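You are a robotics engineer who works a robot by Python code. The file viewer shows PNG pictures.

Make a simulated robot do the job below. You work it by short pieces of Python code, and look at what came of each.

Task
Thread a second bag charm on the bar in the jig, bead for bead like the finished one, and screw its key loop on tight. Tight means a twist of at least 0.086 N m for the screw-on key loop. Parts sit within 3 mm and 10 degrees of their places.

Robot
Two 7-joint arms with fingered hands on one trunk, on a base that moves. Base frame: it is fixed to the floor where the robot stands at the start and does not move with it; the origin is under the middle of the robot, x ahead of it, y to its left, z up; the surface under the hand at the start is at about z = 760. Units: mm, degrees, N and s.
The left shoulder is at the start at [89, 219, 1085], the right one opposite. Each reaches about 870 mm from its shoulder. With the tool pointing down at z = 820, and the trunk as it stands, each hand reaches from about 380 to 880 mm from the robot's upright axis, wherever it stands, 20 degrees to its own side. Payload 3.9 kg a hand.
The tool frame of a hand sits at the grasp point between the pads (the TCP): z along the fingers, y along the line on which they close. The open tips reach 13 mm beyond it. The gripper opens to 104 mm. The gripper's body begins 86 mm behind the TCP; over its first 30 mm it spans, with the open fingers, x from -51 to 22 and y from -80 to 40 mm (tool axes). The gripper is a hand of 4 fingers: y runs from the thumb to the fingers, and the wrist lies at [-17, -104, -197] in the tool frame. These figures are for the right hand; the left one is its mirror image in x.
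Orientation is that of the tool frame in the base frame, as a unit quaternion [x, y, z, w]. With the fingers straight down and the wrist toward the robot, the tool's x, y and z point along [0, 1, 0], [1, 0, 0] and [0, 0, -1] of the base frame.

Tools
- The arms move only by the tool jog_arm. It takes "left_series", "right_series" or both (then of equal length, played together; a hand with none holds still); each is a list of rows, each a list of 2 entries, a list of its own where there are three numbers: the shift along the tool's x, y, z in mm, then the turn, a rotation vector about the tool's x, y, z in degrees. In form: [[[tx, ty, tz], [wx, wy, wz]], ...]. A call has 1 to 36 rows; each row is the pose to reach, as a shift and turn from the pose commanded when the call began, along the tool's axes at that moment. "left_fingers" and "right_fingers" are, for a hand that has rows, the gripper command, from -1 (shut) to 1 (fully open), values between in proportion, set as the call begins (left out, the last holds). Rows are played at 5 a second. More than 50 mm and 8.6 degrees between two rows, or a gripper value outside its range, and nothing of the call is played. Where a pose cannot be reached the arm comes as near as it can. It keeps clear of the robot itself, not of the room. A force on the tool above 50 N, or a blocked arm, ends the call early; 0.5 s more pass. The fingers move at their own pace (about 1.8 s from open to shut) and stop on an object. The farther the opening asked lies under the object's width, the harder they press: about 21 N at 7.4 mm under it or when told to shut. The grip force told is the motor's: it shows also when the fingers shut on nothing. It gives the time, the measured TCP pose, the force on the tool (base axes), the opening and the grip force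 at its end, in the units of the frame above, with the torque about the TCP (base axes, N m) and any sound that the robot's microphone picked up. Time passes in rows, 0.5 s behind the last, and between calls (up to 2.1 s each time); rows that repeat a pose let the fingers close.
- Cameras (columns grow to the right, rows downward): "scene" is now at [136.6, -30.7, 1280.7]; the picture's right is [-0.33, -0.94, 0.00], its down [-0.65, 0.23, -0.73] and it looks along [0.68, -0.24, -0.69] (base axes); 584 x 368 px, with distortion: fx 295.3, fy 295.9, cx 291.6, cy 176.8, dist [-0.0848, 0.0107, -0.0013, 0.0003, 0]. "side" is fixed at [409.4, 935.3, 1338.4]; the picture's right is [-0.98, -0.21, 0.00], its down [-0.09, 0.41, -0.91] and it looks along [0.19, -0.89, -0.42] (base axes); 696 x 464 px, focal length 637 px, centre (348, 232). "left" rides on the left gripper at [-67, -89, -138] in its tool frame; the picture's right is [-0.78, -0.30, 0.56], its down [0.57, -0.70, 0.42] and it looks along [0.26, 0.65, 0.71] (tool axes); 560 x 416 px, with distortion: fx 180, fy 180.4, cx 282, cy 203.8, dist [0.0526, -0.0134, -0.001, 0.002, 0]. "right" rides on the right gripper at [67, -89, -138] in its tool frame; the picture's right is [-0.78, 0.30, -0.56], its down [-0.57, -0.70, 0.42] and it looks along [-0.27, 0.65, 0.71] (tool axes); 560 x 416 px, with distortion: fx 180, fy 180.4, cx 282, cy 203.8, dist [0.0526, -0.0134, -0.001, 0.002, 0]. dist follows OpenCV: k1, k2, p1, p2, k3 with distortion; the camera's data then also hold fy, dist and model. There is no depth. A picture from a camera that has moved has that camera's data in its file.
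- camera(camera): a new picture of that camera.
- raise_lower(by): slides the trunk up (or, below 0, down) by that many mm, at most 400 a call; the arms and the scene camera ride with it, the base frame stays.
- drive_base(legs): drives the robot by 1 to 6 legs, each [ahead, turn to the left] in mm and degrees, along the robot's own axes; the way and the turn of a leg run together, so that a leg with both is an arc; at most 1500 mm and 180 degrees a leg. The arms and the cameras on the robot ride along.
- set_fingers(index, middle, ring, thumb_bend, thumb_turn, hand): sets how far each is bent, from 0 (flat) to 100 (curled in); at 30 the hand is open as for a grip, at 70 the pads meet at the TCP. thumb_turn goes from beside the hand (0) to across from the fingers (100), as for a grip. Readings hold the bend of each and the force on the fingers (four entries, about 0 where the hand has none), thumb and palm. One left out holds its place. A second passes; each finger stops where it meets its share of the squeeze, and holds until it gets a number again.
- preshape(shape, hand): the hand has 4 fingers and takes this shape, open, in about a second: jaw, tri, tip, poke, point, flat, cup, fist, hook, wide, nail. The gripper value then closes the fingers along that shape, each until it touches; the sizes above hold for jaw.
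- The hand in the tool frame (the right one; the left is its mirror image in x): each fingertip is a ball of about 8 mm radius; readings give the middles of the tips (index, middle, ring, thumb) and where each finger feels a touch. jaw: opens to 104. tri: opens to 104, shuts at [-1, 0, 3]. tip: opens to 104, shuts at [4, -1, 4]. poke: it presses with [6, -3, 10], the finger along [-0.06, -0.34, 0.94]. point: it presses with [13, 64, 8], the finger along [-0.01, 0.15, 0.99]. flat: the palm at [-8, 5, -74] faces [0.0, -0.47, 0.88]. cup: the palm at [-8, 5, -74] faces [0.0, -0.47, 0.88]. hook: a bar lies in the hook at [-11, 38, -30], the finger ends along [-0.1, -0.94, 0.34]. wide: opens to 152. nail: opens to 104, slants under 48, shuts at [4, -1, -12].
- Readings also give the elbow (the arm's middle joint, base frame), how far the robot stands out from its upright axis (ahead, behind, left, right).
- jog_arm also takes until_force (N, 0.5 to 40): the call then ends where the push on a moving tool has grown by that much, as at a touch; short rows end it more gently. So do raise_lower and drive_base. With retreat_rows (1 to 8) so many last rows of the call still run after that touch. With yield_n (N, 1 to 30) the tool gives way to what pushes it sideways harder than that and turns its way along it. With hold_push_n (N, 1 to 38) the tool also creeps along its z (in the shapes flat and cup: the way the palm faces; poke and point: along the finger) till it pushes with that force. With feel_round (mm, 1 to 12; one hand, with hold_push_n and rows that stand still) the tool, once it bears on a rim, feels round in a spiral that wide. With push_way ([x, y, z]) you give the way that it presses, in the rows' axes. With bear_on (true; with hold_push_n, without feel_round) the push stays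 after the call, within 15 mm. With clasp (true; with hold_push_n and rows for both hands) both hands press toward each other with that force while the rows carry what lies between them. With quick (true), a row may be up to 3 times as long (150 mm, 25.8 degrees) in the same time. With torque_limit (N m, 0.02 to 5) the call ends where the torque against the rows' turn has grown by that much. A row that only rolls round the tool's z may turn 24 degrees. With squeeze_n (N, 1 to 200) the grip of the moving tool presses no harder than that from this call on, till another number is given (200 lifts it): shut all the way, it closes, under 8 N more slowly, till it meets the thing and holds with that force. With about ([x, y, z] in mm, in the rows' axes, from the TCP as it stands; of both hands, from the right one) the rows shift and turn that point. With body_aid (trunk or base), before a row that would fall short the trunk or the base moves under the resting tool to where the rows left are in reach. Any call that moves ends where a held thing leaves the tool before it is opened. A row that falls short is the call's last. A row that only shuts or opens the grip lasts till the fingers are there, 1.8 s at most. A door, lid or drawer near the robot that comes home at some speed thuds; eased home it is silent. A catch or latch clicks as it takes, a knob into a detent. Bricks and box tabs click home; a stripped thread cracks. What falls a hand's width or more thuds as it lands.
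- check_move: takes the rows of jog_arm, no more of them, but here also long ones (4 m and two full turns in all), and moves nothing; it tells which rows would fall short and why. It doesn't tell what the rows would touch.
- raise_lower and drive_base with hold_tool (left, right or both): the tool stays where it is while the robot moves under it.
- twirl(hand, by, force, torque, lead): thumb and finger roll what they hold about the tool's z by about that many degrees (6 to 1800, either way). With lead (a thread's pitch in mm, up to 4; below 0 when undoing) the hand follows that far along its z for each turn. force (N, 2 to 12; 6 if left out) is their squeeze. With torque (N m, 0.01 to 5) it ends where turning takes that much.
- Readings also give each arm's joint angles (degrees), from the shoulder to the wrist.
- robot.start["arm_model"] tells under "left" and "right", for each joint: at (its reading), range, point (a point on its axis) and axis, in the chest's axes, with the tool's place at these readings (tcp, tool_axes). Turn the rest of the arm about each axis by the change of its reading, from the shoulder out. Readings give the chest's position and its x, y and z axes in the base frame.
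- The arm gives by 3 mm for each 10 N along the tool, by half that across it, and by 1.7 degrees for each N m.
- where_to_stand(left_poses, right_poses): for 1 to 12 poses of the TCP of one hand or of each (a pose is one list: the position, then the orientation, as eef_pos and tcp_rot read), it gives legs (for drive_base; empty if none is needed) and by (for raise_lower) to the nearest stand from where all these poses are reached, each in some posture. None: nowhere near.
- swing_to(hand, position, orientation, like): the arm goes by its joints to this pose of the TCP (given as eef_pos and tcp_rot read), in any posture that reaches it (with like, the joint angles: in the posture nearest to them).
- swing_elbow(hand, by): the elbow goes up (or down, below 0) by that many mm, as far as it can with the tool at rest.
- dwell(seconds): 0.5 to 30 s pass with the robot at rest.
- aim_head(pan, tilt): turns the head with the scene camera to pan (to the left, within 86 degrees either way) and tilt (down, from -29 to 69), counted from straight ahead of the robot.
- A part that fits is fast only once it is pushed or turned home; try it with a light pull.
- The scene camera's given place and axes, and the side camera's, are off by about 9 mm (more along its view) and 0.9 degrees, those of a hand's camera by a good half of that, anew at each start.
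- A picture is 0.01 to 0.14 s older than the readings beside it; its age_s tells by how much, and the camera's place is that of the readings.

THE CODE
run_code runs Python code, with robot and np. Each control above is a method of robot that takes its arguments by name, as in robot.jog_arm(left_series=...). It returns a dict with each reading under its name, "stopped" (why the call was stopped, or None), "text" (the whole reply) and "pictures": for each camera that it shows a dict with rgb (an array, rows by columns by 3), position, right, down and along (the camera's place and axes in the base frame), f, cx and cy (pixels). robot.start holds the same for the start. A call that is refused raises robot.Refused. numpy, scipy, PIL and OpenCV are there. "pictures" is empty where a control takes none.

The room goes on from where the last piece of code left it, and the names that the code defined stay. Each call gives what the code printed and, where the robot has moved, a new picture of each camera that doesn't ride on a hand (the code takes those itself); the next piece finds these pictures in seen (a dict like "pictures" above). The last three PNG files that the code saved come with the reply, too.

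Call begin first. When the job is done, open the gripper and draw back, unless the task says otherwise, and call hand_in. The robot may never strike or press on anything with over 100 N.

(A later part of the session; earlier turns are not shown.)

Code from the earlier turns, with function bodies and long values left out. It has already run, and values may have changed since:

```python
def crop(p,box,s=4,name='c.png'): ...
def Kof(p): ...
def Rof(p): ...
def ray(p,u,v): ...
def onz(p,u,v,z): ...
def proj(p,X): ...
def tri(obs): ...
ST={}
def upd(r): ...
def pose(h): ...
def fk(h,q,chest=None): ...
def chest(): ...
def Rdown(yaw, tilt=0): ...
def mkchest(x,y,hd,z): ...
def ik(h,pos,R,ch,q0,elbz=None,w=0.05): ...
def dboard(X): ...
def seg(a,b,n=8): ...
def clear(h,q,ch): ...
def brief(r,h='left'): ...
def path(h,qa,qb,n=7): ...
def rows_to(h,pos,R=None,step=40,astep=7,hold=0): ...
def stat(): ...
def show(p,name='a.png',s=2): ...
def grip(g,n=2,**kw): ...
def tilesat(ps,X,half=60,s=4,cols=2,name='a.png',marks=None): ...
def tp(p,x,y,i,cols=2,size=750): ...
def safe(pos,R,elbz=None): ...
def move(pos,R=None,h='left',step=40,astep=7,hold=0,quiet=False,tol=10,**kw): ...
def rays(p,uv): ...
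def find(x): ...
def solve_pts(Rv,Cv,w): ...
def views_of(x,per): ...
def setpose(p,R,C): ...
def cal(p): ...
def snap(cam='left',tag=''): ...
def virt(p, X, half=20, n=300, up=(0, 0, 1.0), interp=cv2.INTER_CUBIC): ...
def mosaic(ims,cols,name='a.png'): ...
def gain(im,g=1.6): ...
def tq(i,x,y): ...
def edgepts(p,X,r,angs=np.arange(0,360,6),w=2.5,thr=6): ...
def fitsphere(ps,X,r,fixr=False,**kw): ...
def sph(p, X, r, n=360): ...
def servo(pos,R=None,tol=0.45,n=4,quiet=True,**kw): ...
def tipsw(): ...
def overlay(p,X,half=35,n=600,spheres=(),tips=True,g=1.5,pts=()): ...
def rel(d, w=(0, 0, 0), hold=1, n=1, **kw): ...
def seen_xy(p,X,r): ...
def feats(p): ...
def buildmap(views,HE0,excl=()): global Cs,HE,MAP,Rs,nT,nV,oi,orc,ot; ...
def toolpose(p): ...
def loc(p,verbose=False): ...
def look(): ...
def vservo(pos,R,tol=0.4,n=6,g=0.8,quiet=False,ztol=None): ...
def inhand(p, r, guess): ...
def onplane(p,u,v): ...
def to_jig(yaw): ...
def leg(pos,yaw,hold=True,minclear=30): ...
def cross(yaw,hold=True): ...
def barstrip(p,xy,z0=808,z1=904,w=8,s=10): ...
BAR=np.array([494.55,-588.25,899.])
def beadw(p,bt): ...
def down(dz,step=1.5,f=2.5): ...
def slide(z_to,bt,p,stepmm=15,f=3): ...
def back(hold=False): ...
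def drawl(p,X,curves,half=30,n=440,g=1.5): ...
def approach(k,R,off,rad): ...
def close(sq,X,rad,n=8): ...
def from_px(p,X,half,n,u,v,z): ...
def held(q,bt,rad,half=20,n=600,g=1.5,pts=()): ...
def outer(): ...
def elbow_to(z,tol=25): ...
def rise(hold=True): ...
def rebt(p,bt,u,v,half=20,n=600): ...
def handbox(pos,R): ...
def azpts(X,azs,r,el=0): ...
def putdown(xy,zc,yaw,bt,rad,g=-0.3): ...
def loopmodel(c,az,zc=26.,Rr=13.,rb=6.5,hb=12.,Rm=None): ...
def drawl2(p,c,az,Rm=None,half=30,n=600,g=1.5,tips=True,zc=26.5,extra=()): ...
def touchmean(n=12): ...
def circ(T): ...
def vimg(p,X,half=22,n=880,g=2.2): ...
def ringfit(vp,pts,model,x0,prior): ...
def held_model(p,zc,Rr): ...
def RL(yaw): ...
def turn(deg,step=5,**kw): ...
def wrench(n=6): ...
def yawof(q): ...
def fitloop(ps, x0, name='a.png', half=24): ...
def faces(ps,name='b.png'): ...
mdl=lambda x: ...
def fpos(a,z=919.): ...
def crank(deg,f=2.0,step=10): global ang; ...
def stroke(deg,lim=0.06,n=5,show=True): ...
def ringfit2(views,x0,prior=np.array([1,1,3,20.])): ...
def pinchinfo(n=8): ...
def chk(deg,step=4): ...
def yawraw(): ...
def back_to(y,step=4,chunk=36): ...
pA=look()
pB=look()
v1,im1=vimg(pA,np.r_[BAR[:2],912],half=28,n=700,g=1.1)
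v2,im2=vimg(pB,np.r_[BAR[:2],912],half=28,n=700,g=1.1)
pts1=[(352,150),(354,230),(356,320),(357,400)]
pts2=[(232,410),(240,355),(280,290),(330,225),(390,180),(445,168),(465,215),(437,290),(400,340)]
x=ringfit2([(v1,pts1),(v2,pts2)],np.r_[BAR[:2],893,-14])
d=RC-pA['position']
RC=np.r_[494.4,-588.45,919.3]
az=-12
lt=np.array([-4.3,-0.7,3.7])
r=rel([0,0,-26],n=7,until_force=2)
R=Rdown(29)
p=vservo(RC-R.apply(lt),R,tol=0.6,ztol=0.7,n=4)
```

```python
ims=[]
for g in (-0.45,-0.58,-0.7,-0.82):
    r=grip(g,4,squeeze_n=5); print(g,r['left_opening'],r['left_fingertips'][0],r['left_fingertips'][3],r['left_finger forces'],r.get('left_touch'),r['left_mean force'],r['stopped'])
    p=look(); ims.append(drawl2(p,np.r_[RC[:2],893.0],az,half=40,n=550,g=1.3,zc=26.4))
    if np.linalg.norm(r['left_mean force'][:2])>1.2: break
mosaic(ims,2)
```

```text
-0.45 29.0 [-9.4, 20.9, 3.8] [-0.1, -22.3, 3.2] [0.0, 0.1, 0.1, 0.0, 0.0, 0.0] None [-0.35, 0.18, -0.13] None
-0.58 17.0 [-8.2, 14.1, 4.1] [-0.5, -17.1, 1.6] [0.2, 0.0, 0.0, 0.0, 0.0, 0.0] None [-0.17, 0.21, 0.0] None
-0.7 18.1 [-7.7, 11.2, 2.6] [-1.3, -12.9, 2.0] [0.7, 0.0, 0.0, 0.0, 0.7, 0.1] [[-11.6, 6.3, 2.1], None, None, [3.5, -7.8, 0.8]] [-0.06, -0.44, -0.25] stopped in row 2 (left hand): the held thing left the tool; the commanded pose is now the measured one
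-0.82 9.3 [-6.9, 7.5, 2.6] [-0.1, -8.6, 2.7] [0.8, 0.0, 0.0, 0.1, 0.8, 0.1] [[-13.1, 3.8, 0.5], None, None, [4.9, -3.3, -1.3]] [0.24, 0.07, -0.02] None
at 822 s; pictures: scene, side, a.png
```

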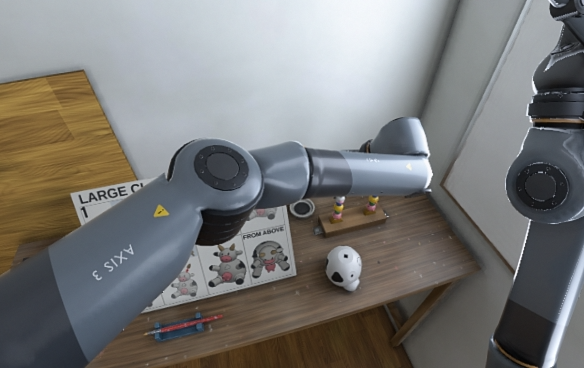

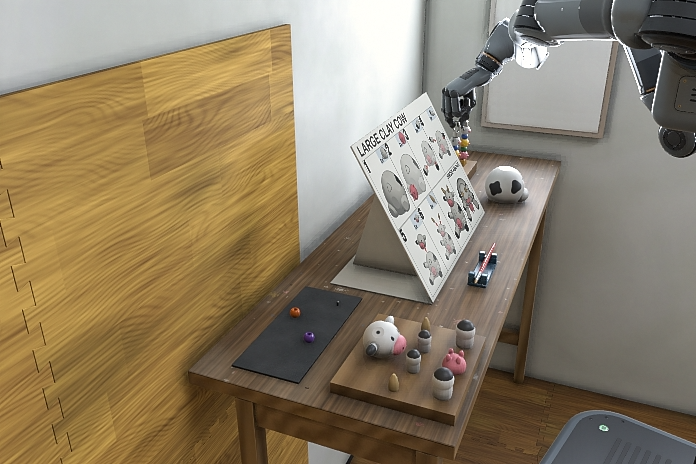

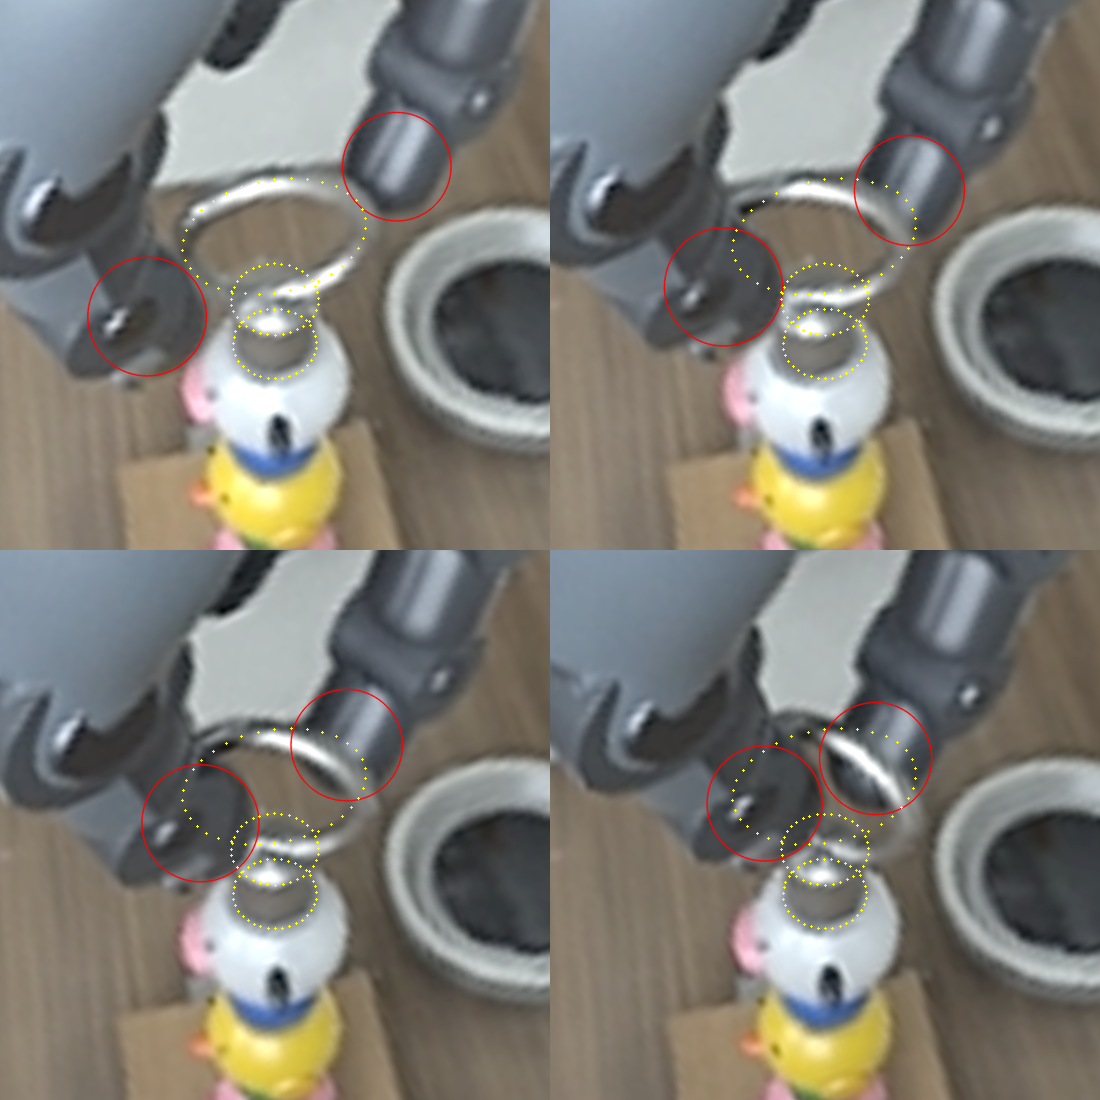

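```python
def longstroke(yend=-124,chunk=26,lim=0.055,fmax=1.8):
    ims=[]; seated=False
    while yawraw()-yend>1.5:
        y=yawraw(); d=-min(chunk if y>-70 else 15,y-yend)
        r=turn(d,step=3 if y>-70 else 2.3,torque_limit=lim)
        ff=r['left_finger forces']; cl=min(clear('left',np.array(ST['left_joint angles']),chest()).values())
        p=look(); c=beadw(p,lt)
        print('   ff',ff[0],ff[4],'err',(c-RC).round(1),'nin',p['nin'],'cl',int(cl),'elb',ST['left_elbow'][2],'outer',int(outer()))
        ims.append(drawl2(p,np.r_[RC[:2],893.0],yawof(p)-62,half=40,n=350,g=1.3,zc=26.4))
        if r['stopped'] and 'held thing' in r['stopped'] and max(ff)<fmax and len(ims)<14: continue
        if r['stopped'] or max(ff)>fmax or cl<35 or 'out of reach' in r['text']: seated=True; break
        e=(RC-c)*[1,1,0]
        if np.linalg.norm(e)>0.9 and np.linalg.norm(e)<4 and p['nin']>=25: rel(e*0.7)
    mosaic(ims,4); return seated
r=grip(-0.82,3,squeeze_n=8); print(r['left_fingertips'],r['left_finger forces'])
s=longstroke(); print(s)
```

```text
[[-8.3, 11.7, 4.0], [10.5, -3.8, -45.5], [30.6, -7.4, -53.6], [0.6, -13.2, 3.2]] [0.0, 0.1, 0.0, 0.1, 0.0, 0.1]
yaw 3.2 t 825.4 stop None | pos [494.6, -585.0, 921.5] F [0.2, 1.0, 0.1] T [0.02, -0.01, 0.02] open 11.4 grip 0.1
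["left joints allow a turn about the tool's z of: [80.0, -30.0]"]
   ff 0.6 0.7 err [ 0.5 -0.7 -0.5] nin 72 cl 84 elb 1233.8 outer 127
yaw -22.7 t 827.6 stop None | pos [497.8, -584.0, 922.2] F [0.0, 0.3, -0.7] T [0.0, 0.02, 0.04] open 9.4 grip 0.0
["left joints allow a turn about the tool's z of: [50.0, -50.0]"]
   ff 0.6 0.7 err [ 1.   0.6 -0.5] nin 97 cl 83 elb 1245.0 outer 155
yaw -49.0 t 830.8 stop None | pos [498.4, -585.0, 922.4] F [-0.1, -0.2, -0.5] T [-0.01, -0.01, 0.04] open 10.6 grip 0.0
["left joints allow a turn about the tool's z of: [30.0, -80.0]"]
   ff 0.7 0.7 err [0.4 0.3 0.1] nin 68 cl 60 elb 1251.7 outer 162
yaw -74.7 t 833.7 stop None | pos [497.4, -587.4, 922.7] F [0.6, 0.3, 0.4] T [0.02, 0.0, -0.01] open 9.4 grip 0.1
["left joints allow a turn about the tool's z of: [0.0, -100.0]"]
   ff 0.6 0.7 err [-0.5  0.4 -0.5] nin 51 cl 61 elb 1265.6 outer 146
yaw -90.0 t 835.7 stop None | pos [497.8, -587.4, 922.1] F [0.3, 0.0, 0.1] T [0.02, -0.01, 0.03] open 10.0 grip 0.2
["left joints allow a turn about the tool's z of: [0.0, 0.0]"]
   ff 0.5 0.4 err [-1.  -0.2 -1.6] nin 23 cl 51 elb 1249.0 outer 137
yaw -104.8 t 838.2 stop None | pos [498.2, -590.3, 924.2] F [0.3, 0.8, -0.1] T [-0.03, 0.01, 0.01] open 10.8 grip 0.0
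["left joints allow a turn about the tool's z of: [20.0, -10.0]"]
   ff 0.5 0.6 err [-1.5 -1.   0. ] nin 25 cl 47 elb 1217.5 outer 124
yaw -119.9 t 840.8 stop None | pos [498.0, -590.8, 922.6] F [0.7, -0.2, -0.6] T [-0.03, -0.01, 0.0] open 9.7 grip 0.1
["left joints allow a turn about the tool's z of: [10.0, -30.0]"]
   ff 0.6 0.7 err [ 0.2 -0.8 -0.5] nin 15 cl 48 elb 1194.9 outer 92
yaw -124.2 t 841.5 stop None | pos [497.8, -590.7, 922.9] F [-0.5, -0.2, 0.5] T [0.01, -0.01, 0.01] open 9.7 grip 0.1
["left joints allow a turn about the tool's z of: [10.0, -30.0]"]
   ff 0.7 0.6 err [ 0.1 -0.7 -0.1] nin 13 cl 45 elb 1195.4 outer 80
False
at 842 s; pictures: scene, side, a.png
```

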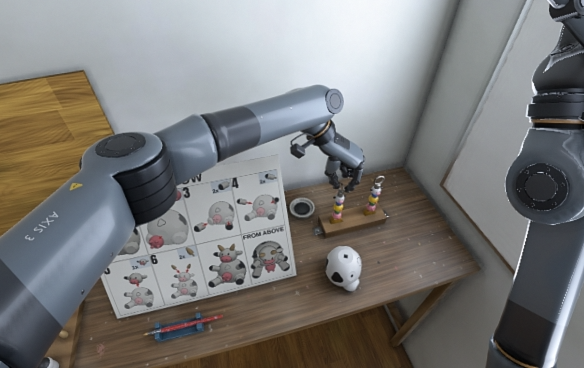

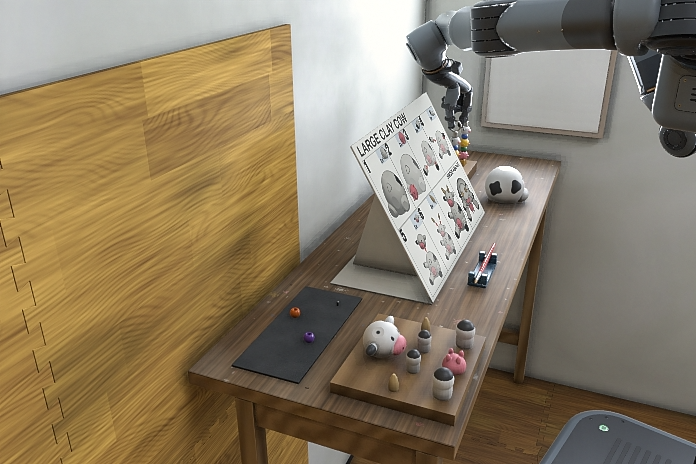

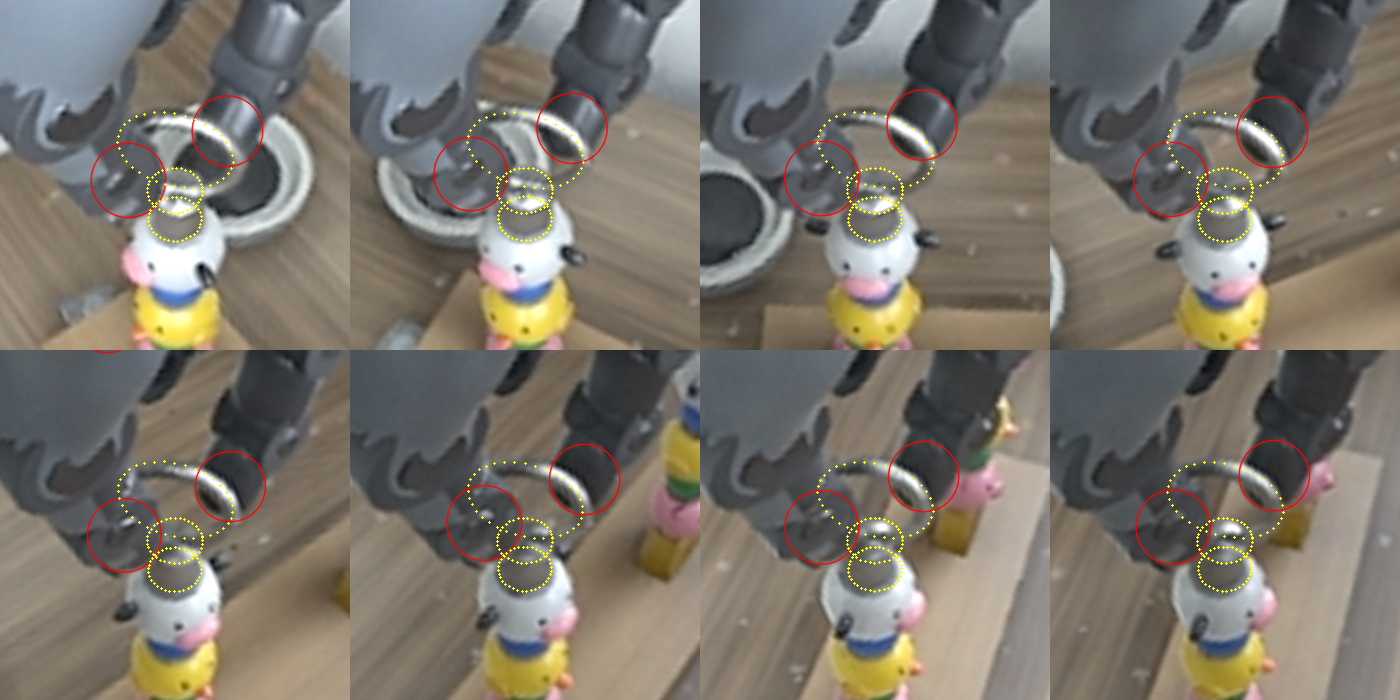

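```python
prevviews=[(pA,pB)]
def release_and_back():
    r=grip(-0.96,7,squeeze_n=4); print('nudge',r['left_fingertips'][0],r['left_fingertips'][3],r['left_finger forces'],r['stopped'])
    for i in range(2):
        r=grip(-0.15,4,squeeze_n=8)
        if not r['stopped']: break
    assert r['left_opening']>35 and max(r['left_finger forces'])<0.3
    r=rel([0,0,33],n=6,until_force=2); brief(r); assert not r['stopped']
    back_to(-52); pA=look()
    back_to(-5); p=vservo(RC+[0,0,34]-Rdown(-5).apply(lt),Rdown(-5),tol=0.4,ztol=1.0); pB=look()
    prevviews.append((pA,pB)); return pA,pB
pA,pB=release_and_back()
ims=[]
for a,b in prevviews[-2:]:
    ims+= [vimg(a,np.r_[BAR[:2],912],half=28,n=600,g=1.1)[1],vimg(b,np.r_[BAR[:2],912],half=28,n=600,g=1.1)[1]]
mosaic(ims,2); stat()
```

```text
nudge [-6.5, 6.9, 3.3] [0.1, -7.9, 1.8] [1.1, 0.0, 0.0, 0.1, 1.4, 0.1] None
t 847.4 stop None | pos [498.2, -589.8, 956.7] F [0.4, 1.3, -0.2] T [0.07, -0.01, 0.05] open 43.3 grip 0.1
yaw -87.8 t 849.7 stop None | pos [499.7, -588.3, 956.5] F [-0.5, 0.3, 0.2] T [-0.03, 0.01, 0.01] open 43.3 grip 0.1
["left joints allow a turn about the tool's z of: [50.0, 0.0]"]
   elb [440.9, -159.5, 1279.1] 66 [ 1.   0.7 33.5]
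yaw -52.2 t 851.8 stop None | pos [498.7, -586.6, 956.2] F [0.0, -0.6, -0.3] T [-0.01, 0.04, -0.01] open 43.3 grip 0.0
["left joints allow a turn about the tool's z of: [20.0, -80.0]"]
   elb [429.3, -174.8, 1299.4] 59 [ 0.5 -0.2 33.2]
yaw -16.3 t 854.1 stop None | pos [497.5, -585.3, 957.8] F [0.0, 0.7, -0.3] T [0.0, 0.0, 0.0] open 43.3 grip 0.1
["left joints allow a turn about the tool's z of: [60.0, -50.0]"]
   elb [405.5, -218.2, 1296.9] 99 [ 1.3 -0.8 34.8]
yaw -4.8 t 855.1 stop None | pos [495.8, -583.8, 956.3] F [-1.0, 0.7, 0.0] T [0.01, 0.01, -0.04] open 43.3 grip 0.1
["left joints allow a turn about the tool's z of: [70.0, -30.0]"]
   elb [394.2, -231.4, 1286.2] 85 [ 0.4  0.4 33.3]
vservo 4 nin 110 err [0.37 0.04 0.44] [-0.27 -0.08 -0.16] F [0.6, 0.9, -0.5] ff [0.0, 0.0, 0.1, 0.1, 0.0, 0.0]
q [103.9, 11.1, -106.3, 78.1, 72.2, -70.8, 115.8] elb [396.5, -233.6, 1285.3] chest z 1220.5 {'upper': 261, 'fore': 170, 'wrist': 118, 'cam': 225, 'hand': 86}
at 857 s; pictures: scene, side, a.png
```

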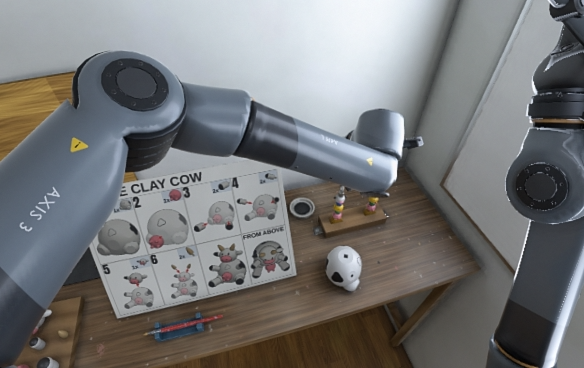

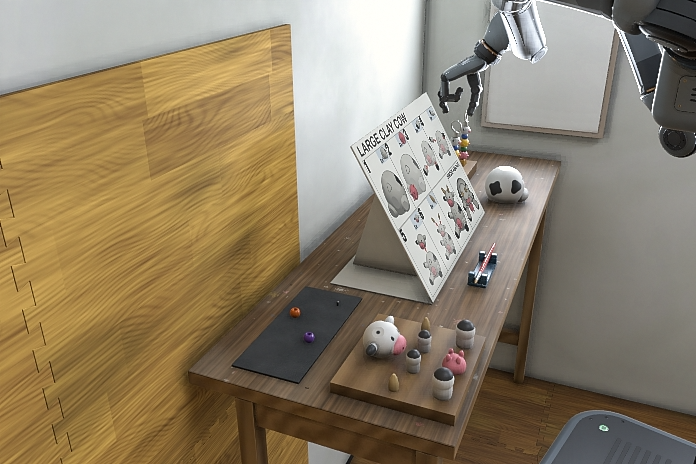

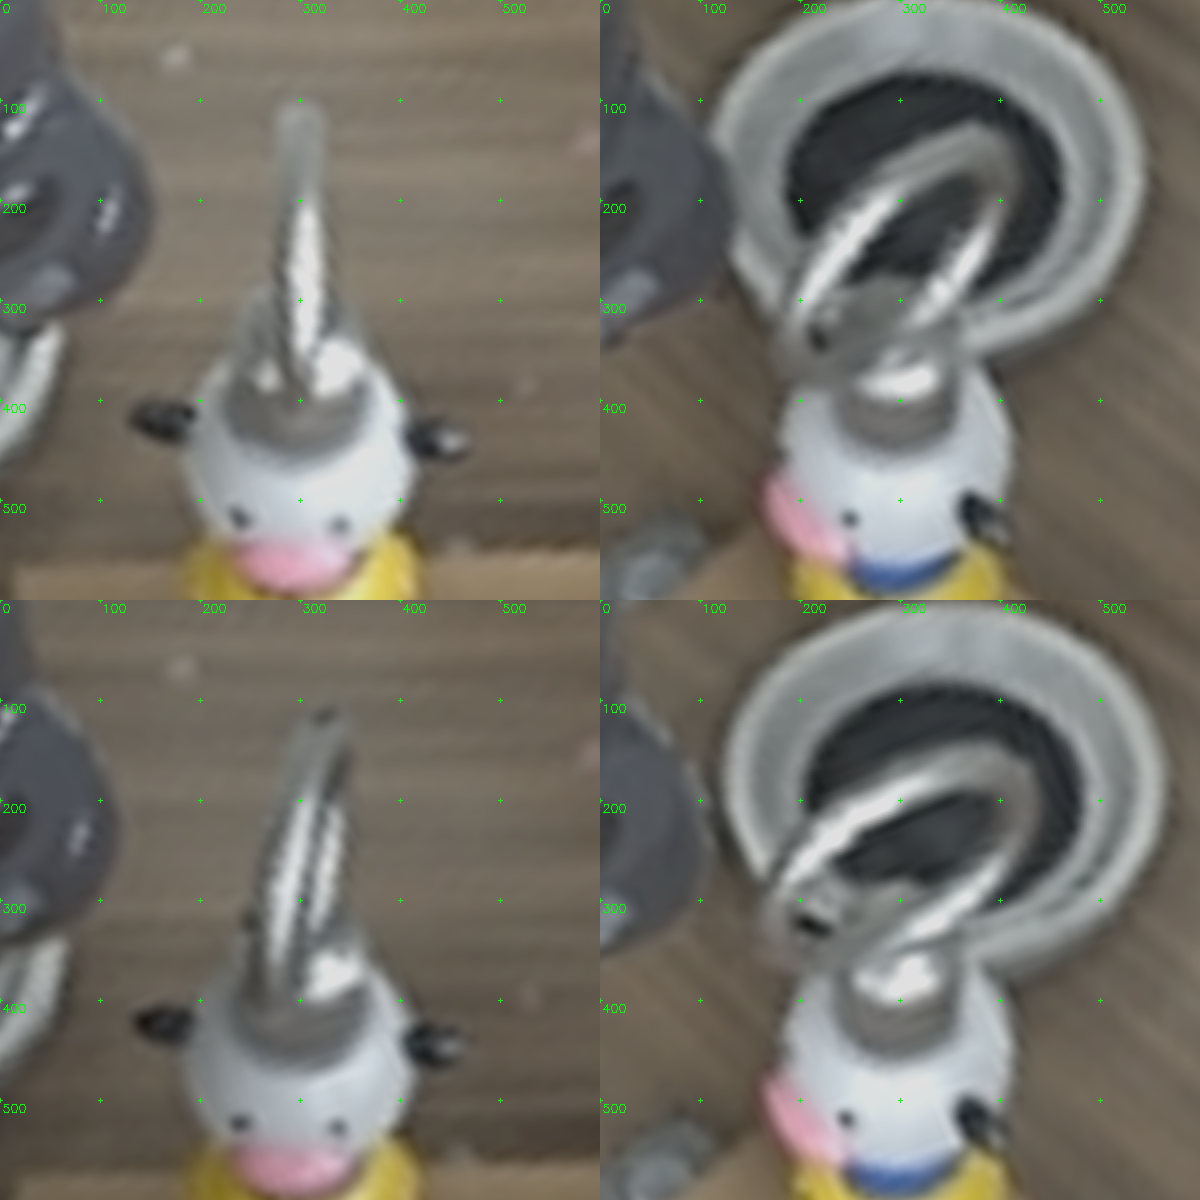

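```python
pts1=[(312,130),(292,215),(280,300),(282,370),(335,150),(332,250),(315,330)]
v1=vimg(pA,np.r_[BAR[:2],912],half=28,n=600)[0]; v2=vimg(pB,np.r_[BAR[:2],912],half=28,n=600)[0]
pts2=[(182,330),(195,280),(240,232),(300,192),(360,165),(410,170),(420,215),(390,275),(340,322)]
x=ringfit2([(v1,pts1),(v2,pts2)],np.r_[BAR[:2],893,-25])
def fixelbow():
    r=rel([0,0,55],n=3); 
    pos,R_=pose('left'); e,mc,c,q=safe(pos,R_,elbz=1205); print(np.round(q),c)
    r=upd(robot.swing_to(hand='left',position=pos.tolist(),orientation=R_.as_quat().tolist(),like=[float(a) for a in q])); brief(r); stat(); print(outer())
fixelbow()
```

```text
[ 494.87 -588.78  891.92  -25.09] [0.38 0.22 0.69 1.21] rms 0.8260694494839935
[ 85.  12. -77.  78.  48. -93. 102.] {'upper': np.float64(190.98713192734044), 'fore': np.float64(177.3600840872125), 'wrist': np.float64(139.3941762203106), 'cam': np.float64(245.0625389749332), 'hand': np.float64(86.401275757142)}
t 861.0 stop None | pos [494.8, -583.1, 1011.6] F [0.1, 0.1, -0.3] T [-0.01, 0.02, 0.0] open 43.3 grip 0.2
q [86.0, 12.7, -78.0, 78.0, 50.1, -92.4, 102.8] elb [413.8, -210.2, 1211.0] chest z 1221.4 {'upper': 194, 'fore': 180, 'wrist': 141, 'cam': 246, 'hand': 86}
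157.16903043973159
at 861 s; pictures: scene, side
```

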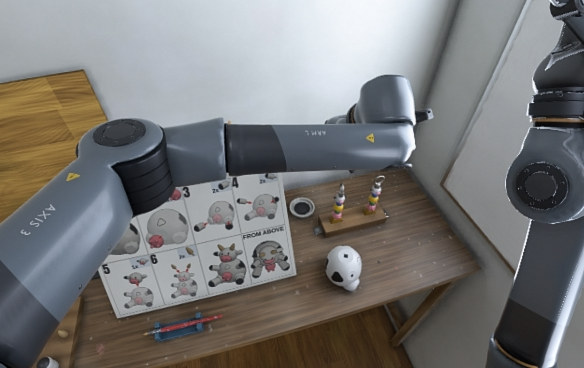

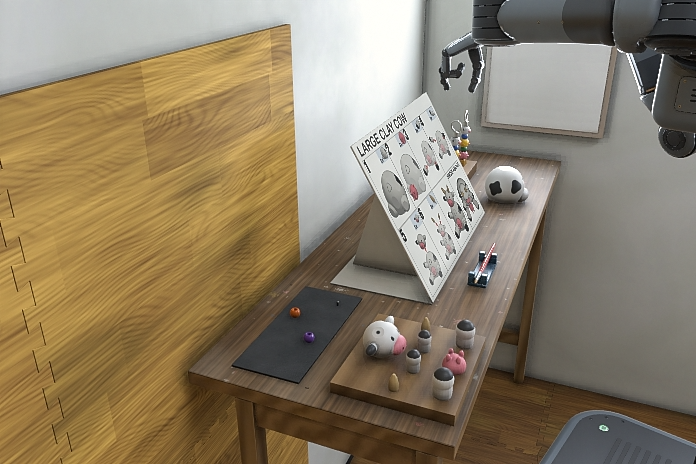

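```python
RC=np.r_[494.5,-588.5,918.6]; az=-25
def engage(y,az,gs=(-0.45,-0.6,-0.72,-0.82)):
    y0=yawraw(); p=look(); dz=beadw(p,lt)[2]-RC[2]
    if dz>45: r=rel([0,0,36-dz],n=5,until_force=2)
    p=vservo(RC+[0,0,34]-Rdown(-5).apply(lt),Rdown(-5),tol=0.4,ztol=2)
    r=turn(y+5,step=4)
    r=rel([0,0,-26],n=7,until_force=2); assert not r['stopped']
    R=Rdown(y); p=vservo(RC-R.apply(lt),R,tol=0.6,ztol=0.7,n=4); stat()
    ims=[drawl2(p,np.r_[RC[:2],RC[2]-26.4],az,half=40,n=450,g=1.3,zc=26.4)]
    for g in gs:
        r=grip(g,4,squeeze_n=5); print(g,r['left_opening'],r['left_fingertips'][0],r['left_fingertips'][3],r['left_finger forces'],r['left_mean force'],r['stopped'])
        if np.linalg.norm(r['left_mean force'][:2])>1.2 or max(r['left_finger forces'])>2.5: break
    p=look(); ims.append(drawl2(p,np.r_[RC[:2],RC[2]-26.4],az,half=40,n=450,g=1.3,zc=26.4))
    mosaic(ims,2,'b.png'); return r
r=engage(22,az)
```

```text
vservo 5 nin 107 err [-0.35  0.12 -0.25] [-0.08  0.14  0.2 ] F [-0.6, 0.4, -0.1] ff [0.0, 0.0, 0.0, 0.0, 0.0, 0.0]
yaw 21.9 t 868.6 stop None | pos [494.6, -585.2, 955.8] F [0.2, 0.2, -0.2] T [0.03, 0.0, -0.02] open 43.3 grip 0.0
["left joints allow a turn about the tool's z of: [160.0, -10.0]"]
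vservo 2 nin 32 err [ 0.52  0.38 -0.55] [-0.26 -0.06  0.22] F [-0.4, -0.1, 0.5] ff [0.0, 0.0, 0.1, 0.0, 0.0, 0.0]
q [88.4, -3.0, -91.3, 54.5, 62.8, -92.7, 125.0] elb [359.9, -265.8, 1193.8] chest z 1220.1 {'upper': 216, 'fore': 157, 'wrist': 123, 'cam': 230, 'hand': 67}
-0.45 29.7 [-9.3, 21.5, 3.9] [0.9, -22.6, 3.3] [0.0, 0.0, 0.0, 0.0, 0.0, 0.0] [0.03, 0.05, 0.25] None
-0.6 20.6 [-7.9, 17.7, 3.9] [-0.2, -19.8, 3.4] [0.1, 0.0, 0.0, 0.0, 0.1, 0.0] [0.04, -0.02, 0.13] None
-0.72 13.1 [-8.2, 11.8, 2.3] [-0.9, -10.7, 2.0] [0.3, 0.0, 0.0, 0.0, 0.4, 0.1] [-0.12, -0.1, 0.41] None
-0.82 10.2 [-7.8, 11.1, 3.2] [-0.9, -10.7, 2.0] [0.1, 0.0, 0.0, 0.0, 0.2, 0.0] [0.12, -0.04, 0.02] None
at 878 s; pictures: scene, side, b.png
```

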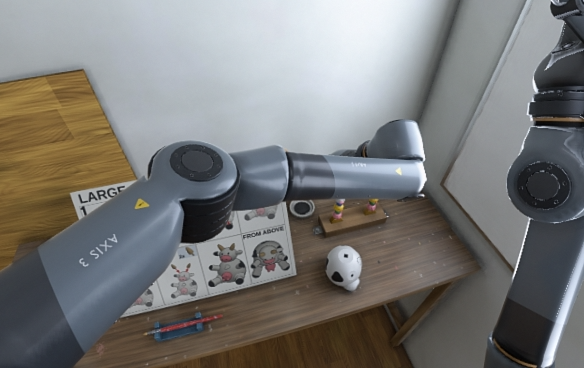

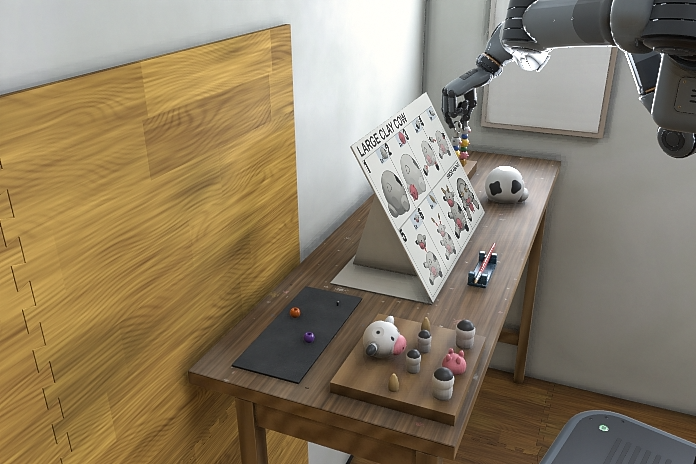

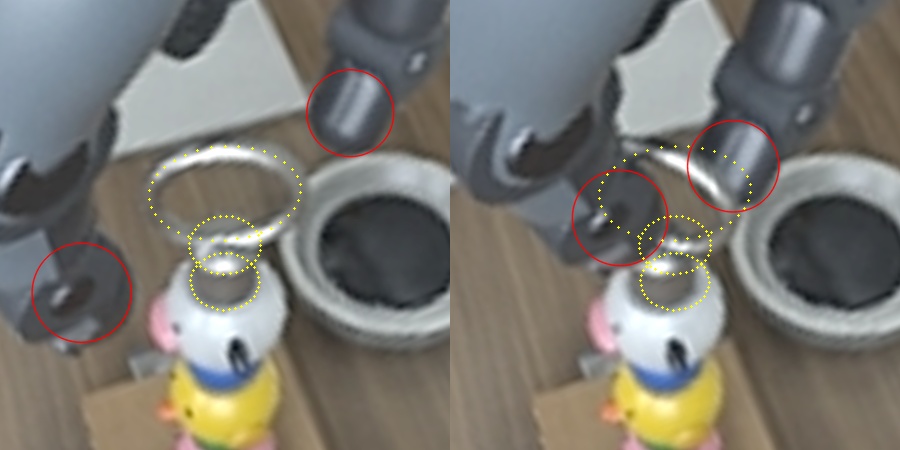

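```python
r=grip(-0.82,3,squeeze_n=8); print(r['left_fingertips'],r['left_finger forces'])
s=longstroke(); print(s)
```

```text
[[-7.5, 10.5, 3.5], [11.1, -4.1, -48.2], [30.5, -6.8, -56.6], [-0.9, -10.7, 2.0]] [0.1, 0.0, 0.0, 0.0, 0.2, 0.0]
yaw -4.1 t 881.2 stop None | pos [496.3, -585.1, 921.3] F [-1.0, 0.0, 0.9] T [-0.01, 0.0, -0.01] open 8.5 grip 1.1
["left joints allow a turn about the tool's z of: [80.0, -30.0]"]
   ff 0.7 0.7 err [ 0.3  0.2 -0.3] nin 81 cl 89 elb 1208.4 outer 144
yaw -30.3 t 883.3 stop None | pos [497.8, -586.1, 921.4] F [-0.5, 0.2, 0.2] T [-0.02, -0.02, 0.02] open 8.6 grip 0.7
["left joints allow a turn about the tool's z of: [50.0, -60.0]"]
   ff 0.7 0.6 err [-0.4 -0.7 -0.3] nin 94 cl 75 elb 1219.6 outer 167
yaw -56.0 t 885.5 stop None | pos [499.1, -587.2, 921.2] F [0.2, -0.4, 0.3] T [-0.01, -0.01, -0.01] open 8.6 grip 0.4
["left joints allow a turn about the tool's z of: [20.0, -80.0]"]
   ff 0.6 0.7 err [ 1.  -0.9 -0.3] nin 59 cl 59 elb 1230.0 outer 167
yaw -82.1 t 888.3 stop None | pos [498.6, -588.9, 921.8] F [0.5, -0.2, 0.3] T [0.02, 0.03, 0.04] open 8.6 grip 0.6
["left joints allow a turn about the tool's z of: [0.0, -110.0]"]
   ff 0.6 0.7 err [-0.2 -1.2 -1.1] nin 30 cl 55 elb 1246.1 outer 147
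yaw -97.2 t 890.6 stop None | pos [499.3, -589.0, 922.0] F [1.2, -0.3, 0.0] T [0.03, 0.03, 0.04] open 8.6 grip 0.5
["left joints allow a turn about the tool's z of: [30.0, 0.0]"]
   ff 0.7 0.8 err [-1.7  0.3 -0.1] nin 18 cl 47 elb 1219.6 outer 137
yaw -112.3 t 892.3 stop None | pos [498.9, -590.1, 921.9] F [0.2, -0.6, -0.5] T [-0.01, 0.0, 0.04] open 8.6 grip 0.1
["left joints allow a turn about the tool's z of: [20.0, -20.0]"]
   ff 0.7 0.8 err [-0.2 -0.7 -0.8] nin 10 cl 46 elb 1197.5 outer 111
yaw -124.0 t 894.0 stop None | pos [497.6, -591.5, 921.0] F [0.0, -0.5, -0.5] T [-0.01, 0.0, 0.04] open 8.6 grip 0.1
["left joints allow a turn about the tool's z of: [10.0, -30.0]"]
   ff 0.7 0.7 err [-0.1 -0.2 -1. ] nin 17 cl 45 elb 1187.6 outer 77
False
at 894 s; pictures: scene, side, a.png
```

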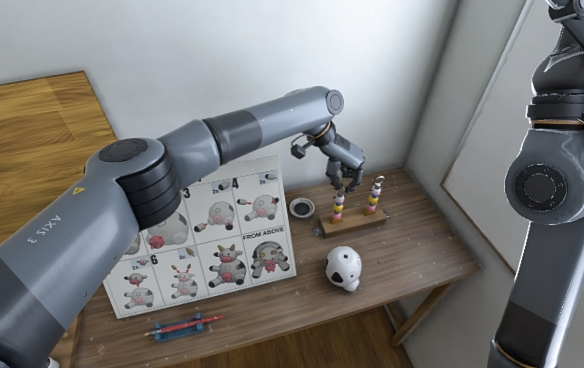

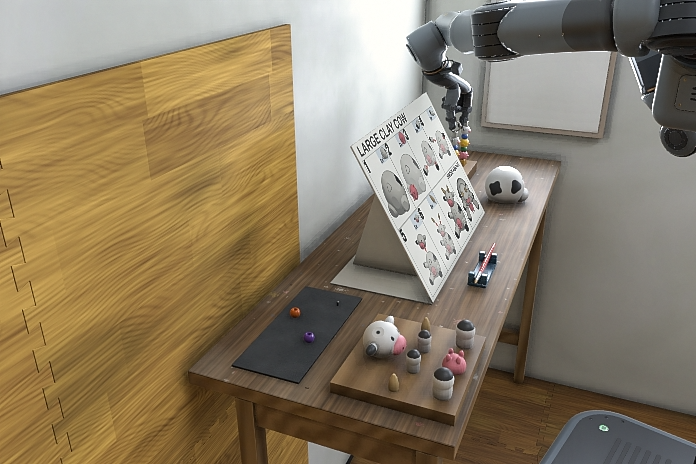

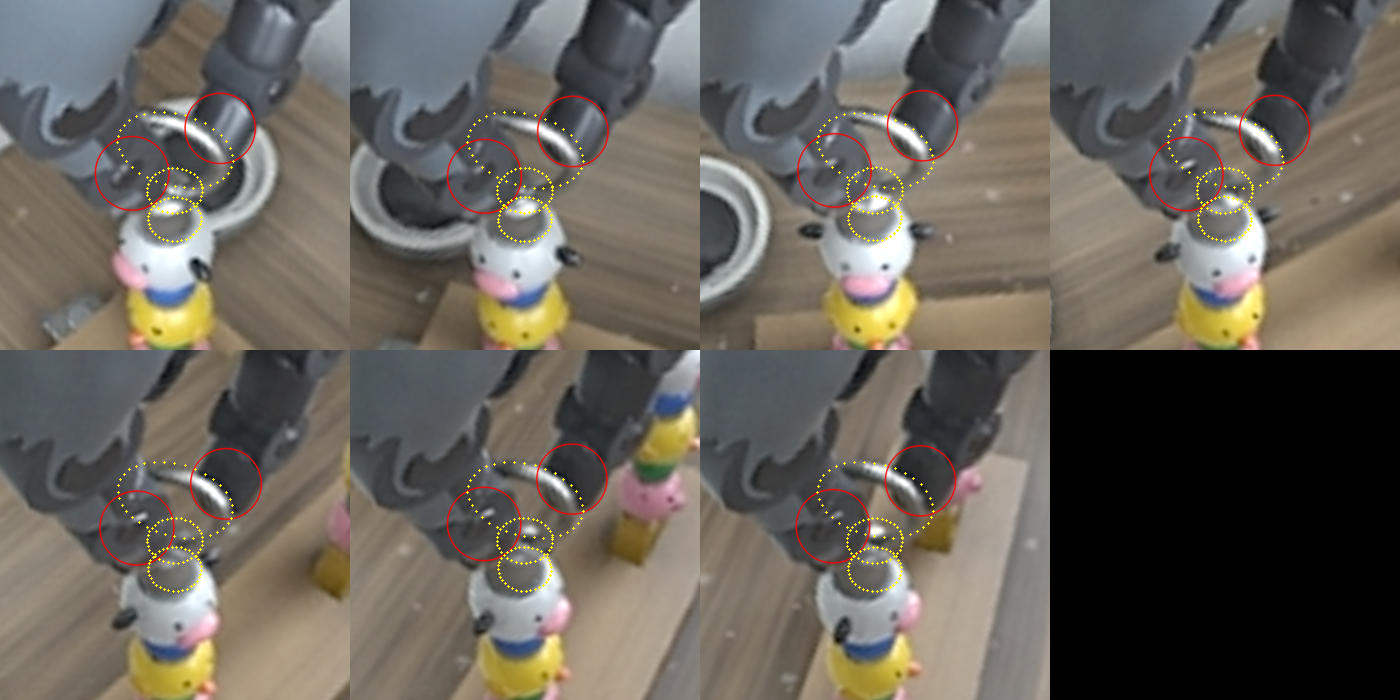

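```python
import io, contextlib
def quietly(f,*a,**k):
    b=io.StringIO()
    try:
        with contextlib.redirect_stdout(b): out=f(*a,**k)
    except Exception:
        print(b.getvalue()); raise
    print('\n'.join(l for l in b.getvalue().split('\n') if l and not l.startswith(('yaw','["left joints','   elb')))); return out
pA,pB=quietly(release_and_back)
ims=[]
for a,b in prevviews[-3:]:
    ims+= [vimg(a,np.r_[BAR[:2],912],half=28,n=450,g=1.1)[1]]
for a,b in prevviews[-3:]:
    ims+= [vimg(b,np.r_[BAR[:2],912],half=28,n=450,g=1.1)[1]]
mosaic(ims,3); stat()
```

```text
nudge [-6.9, 7.6, 3.4] [0.3, -8.2, 2.8] [0.9, 0.0, 0.0, 0.0, 1.0, 0.1] None
t 899.8 stop None | pos [496.5, -589.6, 954.3] F [0.1, -0.5, 0.3] T [0.02, 0.02, -0.01] open 42.3 grip 0.1
vservo 1 nin 107 err [-0.3  -0.33  0.07] [-0.13  0.35  0.27] F [0.9, 0.3, 0.2] ff [0.0, 0.0, 0.0, 0.0, 0.0, 0.0]
q [99.1, 12.1, -101.4, 78.0, 66.2, -74.8, 114.2] elb [404.2, -223.0, 1263.4] chest z 1220.5 {'upper': 240, 'fore': 166, 'wrist': 118, 'cam': 225, 'hand': 87}
at 908 s; pictures: scene, side, a.png
```

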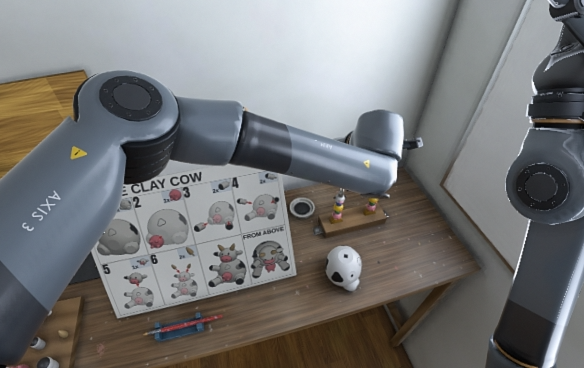

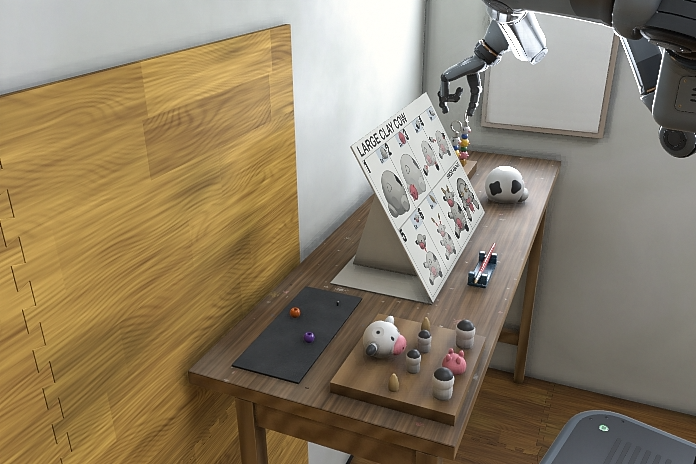

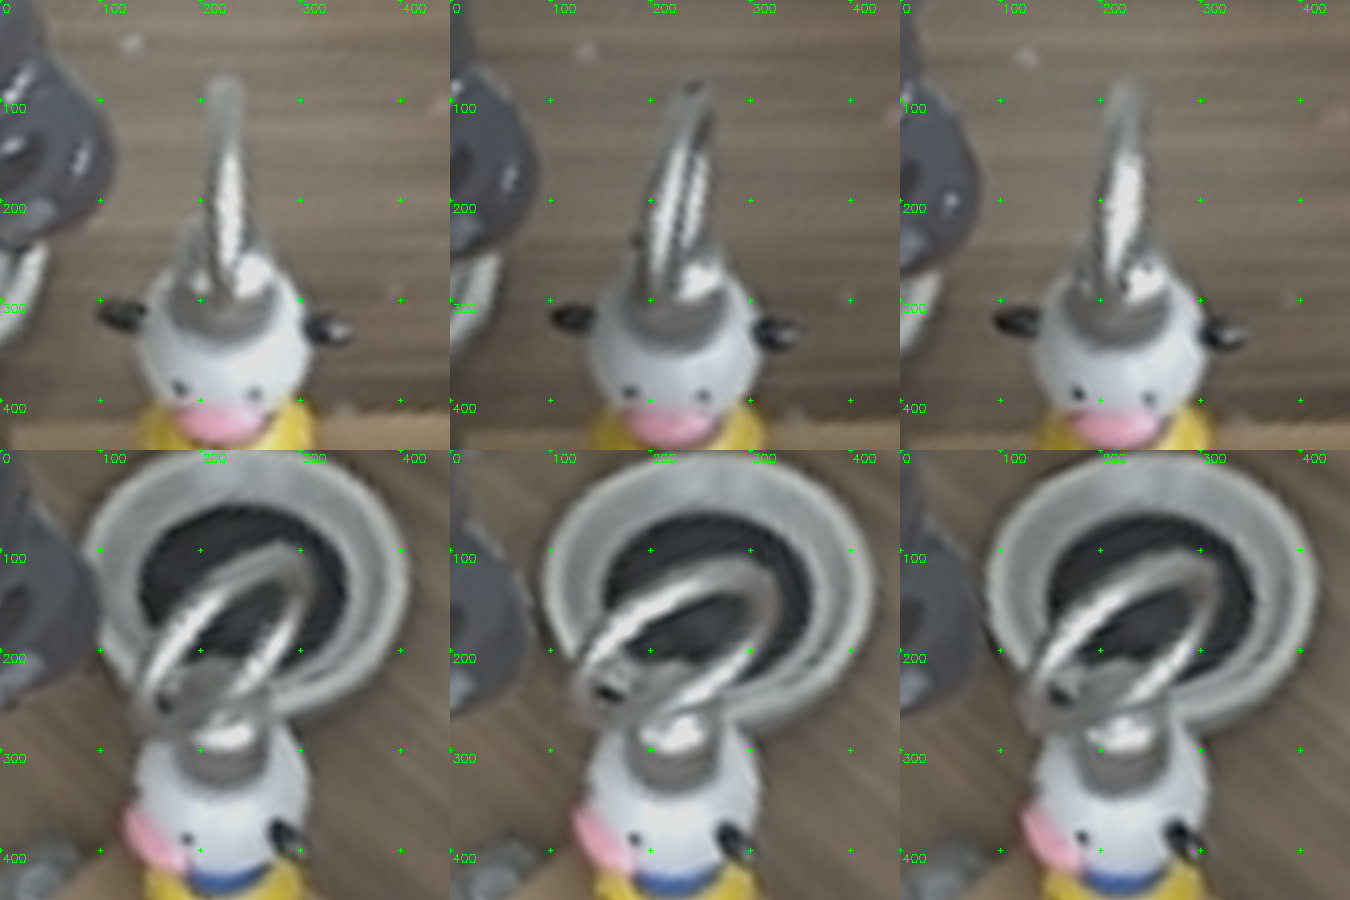

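```python
quietly(fixelbow)
RC=np.r_[494.5,-588.5,918.4]
r=quietly(engage,26,-19)
if max(r['left_finger forces'])<1.8:
    r=grip(-0.82,3,squeeze_n=8); print(r['left_fingertips'],r['left_finger forces'])
    s=longstroke(); print(s)
```

```text
[ 85.  12. -77.  77.  48. -92. 102.] {'upper': np.float64(191.61757539701551), 'fore': np.float64(177.1441456960266), 'wrist': np.float64(139.79882635162994), 'cam': np.float64(245.33488079879737), 'hand': np.float64(88.2095291818961)}
t 910.4 stop None | pos [496.9, -585.0, 1011.5] F [-0.4, -0.1, -0.3] T [0.02, 0.04, -0.03] open 42.3 grip 0.0
q [86.1, 12.8, -78.6, 78.0, 49.8, -91.7, 102.4] elb [415.4, -207.1, 1210.0] chest z 1220.5 {'upper': 194, 'fore': 179, 'wrist': 139, 'cam': 245, 'hand': 87}
157.38405745851404
vservo 2 nin 108 err [ 0.09  0.07 -0.03] [0.07 0.1  0.13] F [0.0, 1.2, -0.2] ff [0.1, 0.0, 0.1, 0.0, 0.0, 0.0]
vservo 1 nin 31 err [ 0.3   0.41 -0.43] [-0.02  0.22  0.25] F [0.2, -0.6, 0.0] ff [0.1, 0.1, 0.0, 0.1, 0.0, 0.0]
q [89.0, -5.3, -92.3, 50.6, 65.1, -93.3, 127.2] elb [351.9, -273.5, 1194.3] chest z 1220.1 {'upper': 222, 'fore': 160, 'wrist': 124, 'cam': 230, 'hand': 65}
-0.45 28.6 [-8.7, 20.7, 4.4] [-0.7, -24.3, 3.6] [0.0, 0.1, 0.1, 0.1, 0.0, 0.0] [0.08, -0.1, 0.27] None
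-0.6 21.0 [-7.9, 17.6, 3.9] [0.5, -18.7, 3.4] [0.0, 0.0, 0.1, 0.0, 0.0, 0.0] [0.08, 0.14, 0.13] None
-0.72 17.8 [-8.4, 11.0, 3.6] [0.4, -13.6, 1.5] [0.4, 0.1, 0.0, 0.0, 0.5, 0.1] [0.0, 0.07, 0.0] None
-0.82 17.8 [-8.4, 11.0, 3.6] [0.4, -13.6, 1.5] [0.5, 0.0, 0.0, 0.0, 0.4, 0.0] [0.05, -0.23, -0.04] None
[[-8.4, 11.0, 3.6], [11.0, -2.7, -53.2], [30.4, -5.9, -60.1], [0.4, -13.6, 1.5]] [0.6, 0.0, 0.1, 0.1, 0.5, 0.0]
yaw 0.0 t 927.1 stop None | pos [495.1, -585.7, 922.4] F [0.2, -0.5, -0.4] T [-0.01, -0.03, -0.02] open 11.0 grip 2.6
["left joints allow a turn about the tool's z of: [80.0, -30.0]"]
   ff 1.1 0.9 err [ 0.1 -2.1 -0.3] nin 61 cl 86 elb 1216.9 outer 136
yaw -26.1 t 930.3 stop None | pos [498.1, -585.4, 921.7] F [0.0, -0.7, 0.7] T [0.02, 0.0, 0.01] open 7.1 grip 0.6
["left joints allow a turn about the tool's z of: [50.0, -60.0]"]
   ff 0.9 0.7 err [-0.1 -0.9 -0.3] nin 94 cl 79 elb 1225.5 outer 163
yaw -52.1 t 933.4 stop None | pos [500.1, -585.5, 920.9] F [0.2, -1.3, 0.3] T [-0.05, 0.02, 0.04] open 7.1 grip 0.6
["left joints allow a turn about the tool's z of: [30.0, -80.0]"]
   ff 0.8 0.7 err [ 1.1 -0.1 -0. ] nin 82 cl 58 elb 1238.9 outer 167
yaw -78.0 t 936.1 stop None | pos [499.1, -587.6, 922.7] F [0.7, -0.1, -0.7] T [0.0, 0.01, -0.01] open 7.1 grip 0.8
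["left joints allow a turn about the tool's z of: [0.0, -110.0]"]
   ff 0.9 0.8 err [-0.7  0.2  0. ] nin 37 cl 59 elb 1246.8 outer 151
yaw -93.2 t 937.8 stop None | pos [498.2, -589.3, 922.1] F [0.0, 0.1, -0.7] T [0.0, -0.02, -0.02] open 7.1 grip 0.4
["left joints allow a turn about the tool's z of: [40.0, 0.0]"]
   ff 0.9 0.9 err [-1.   0.1 -0.8] nin 26 cl 48 elb 1228.5 outer 139
yaw -108.1 t 940.0 stop None | pos [499.4, -589.7, 921.8] F [-0.1, 0.6, -1.4] T [-0.01, 0.0, 0.02] open 7.1 grip 1.0
["left joints allow a turn about the tool's z of: [20.0, -20.0]"]
   ff 0.8 1.0 err [0.1 0.4 0.5] nin 18 cl 47 elb 1200.0 outer 119
yaw -123.2 t 941.9 stop None | pos [495.9, -590.9, 921.8] F [-0.1, -0.5, 0.2] T [-0.02, -0.04, -0.01] open 7.1 grip 0.6
["left joints allow a turn about the tool's z of: [10.0, -30.0]"]
   ff 0.9 0.8 err [-1.5 -0.3 -0.7] nin 17 cl 49 elb 1187.6 outer 79
False
at 942 s; pictures: scene, side, b.png, a.png
```

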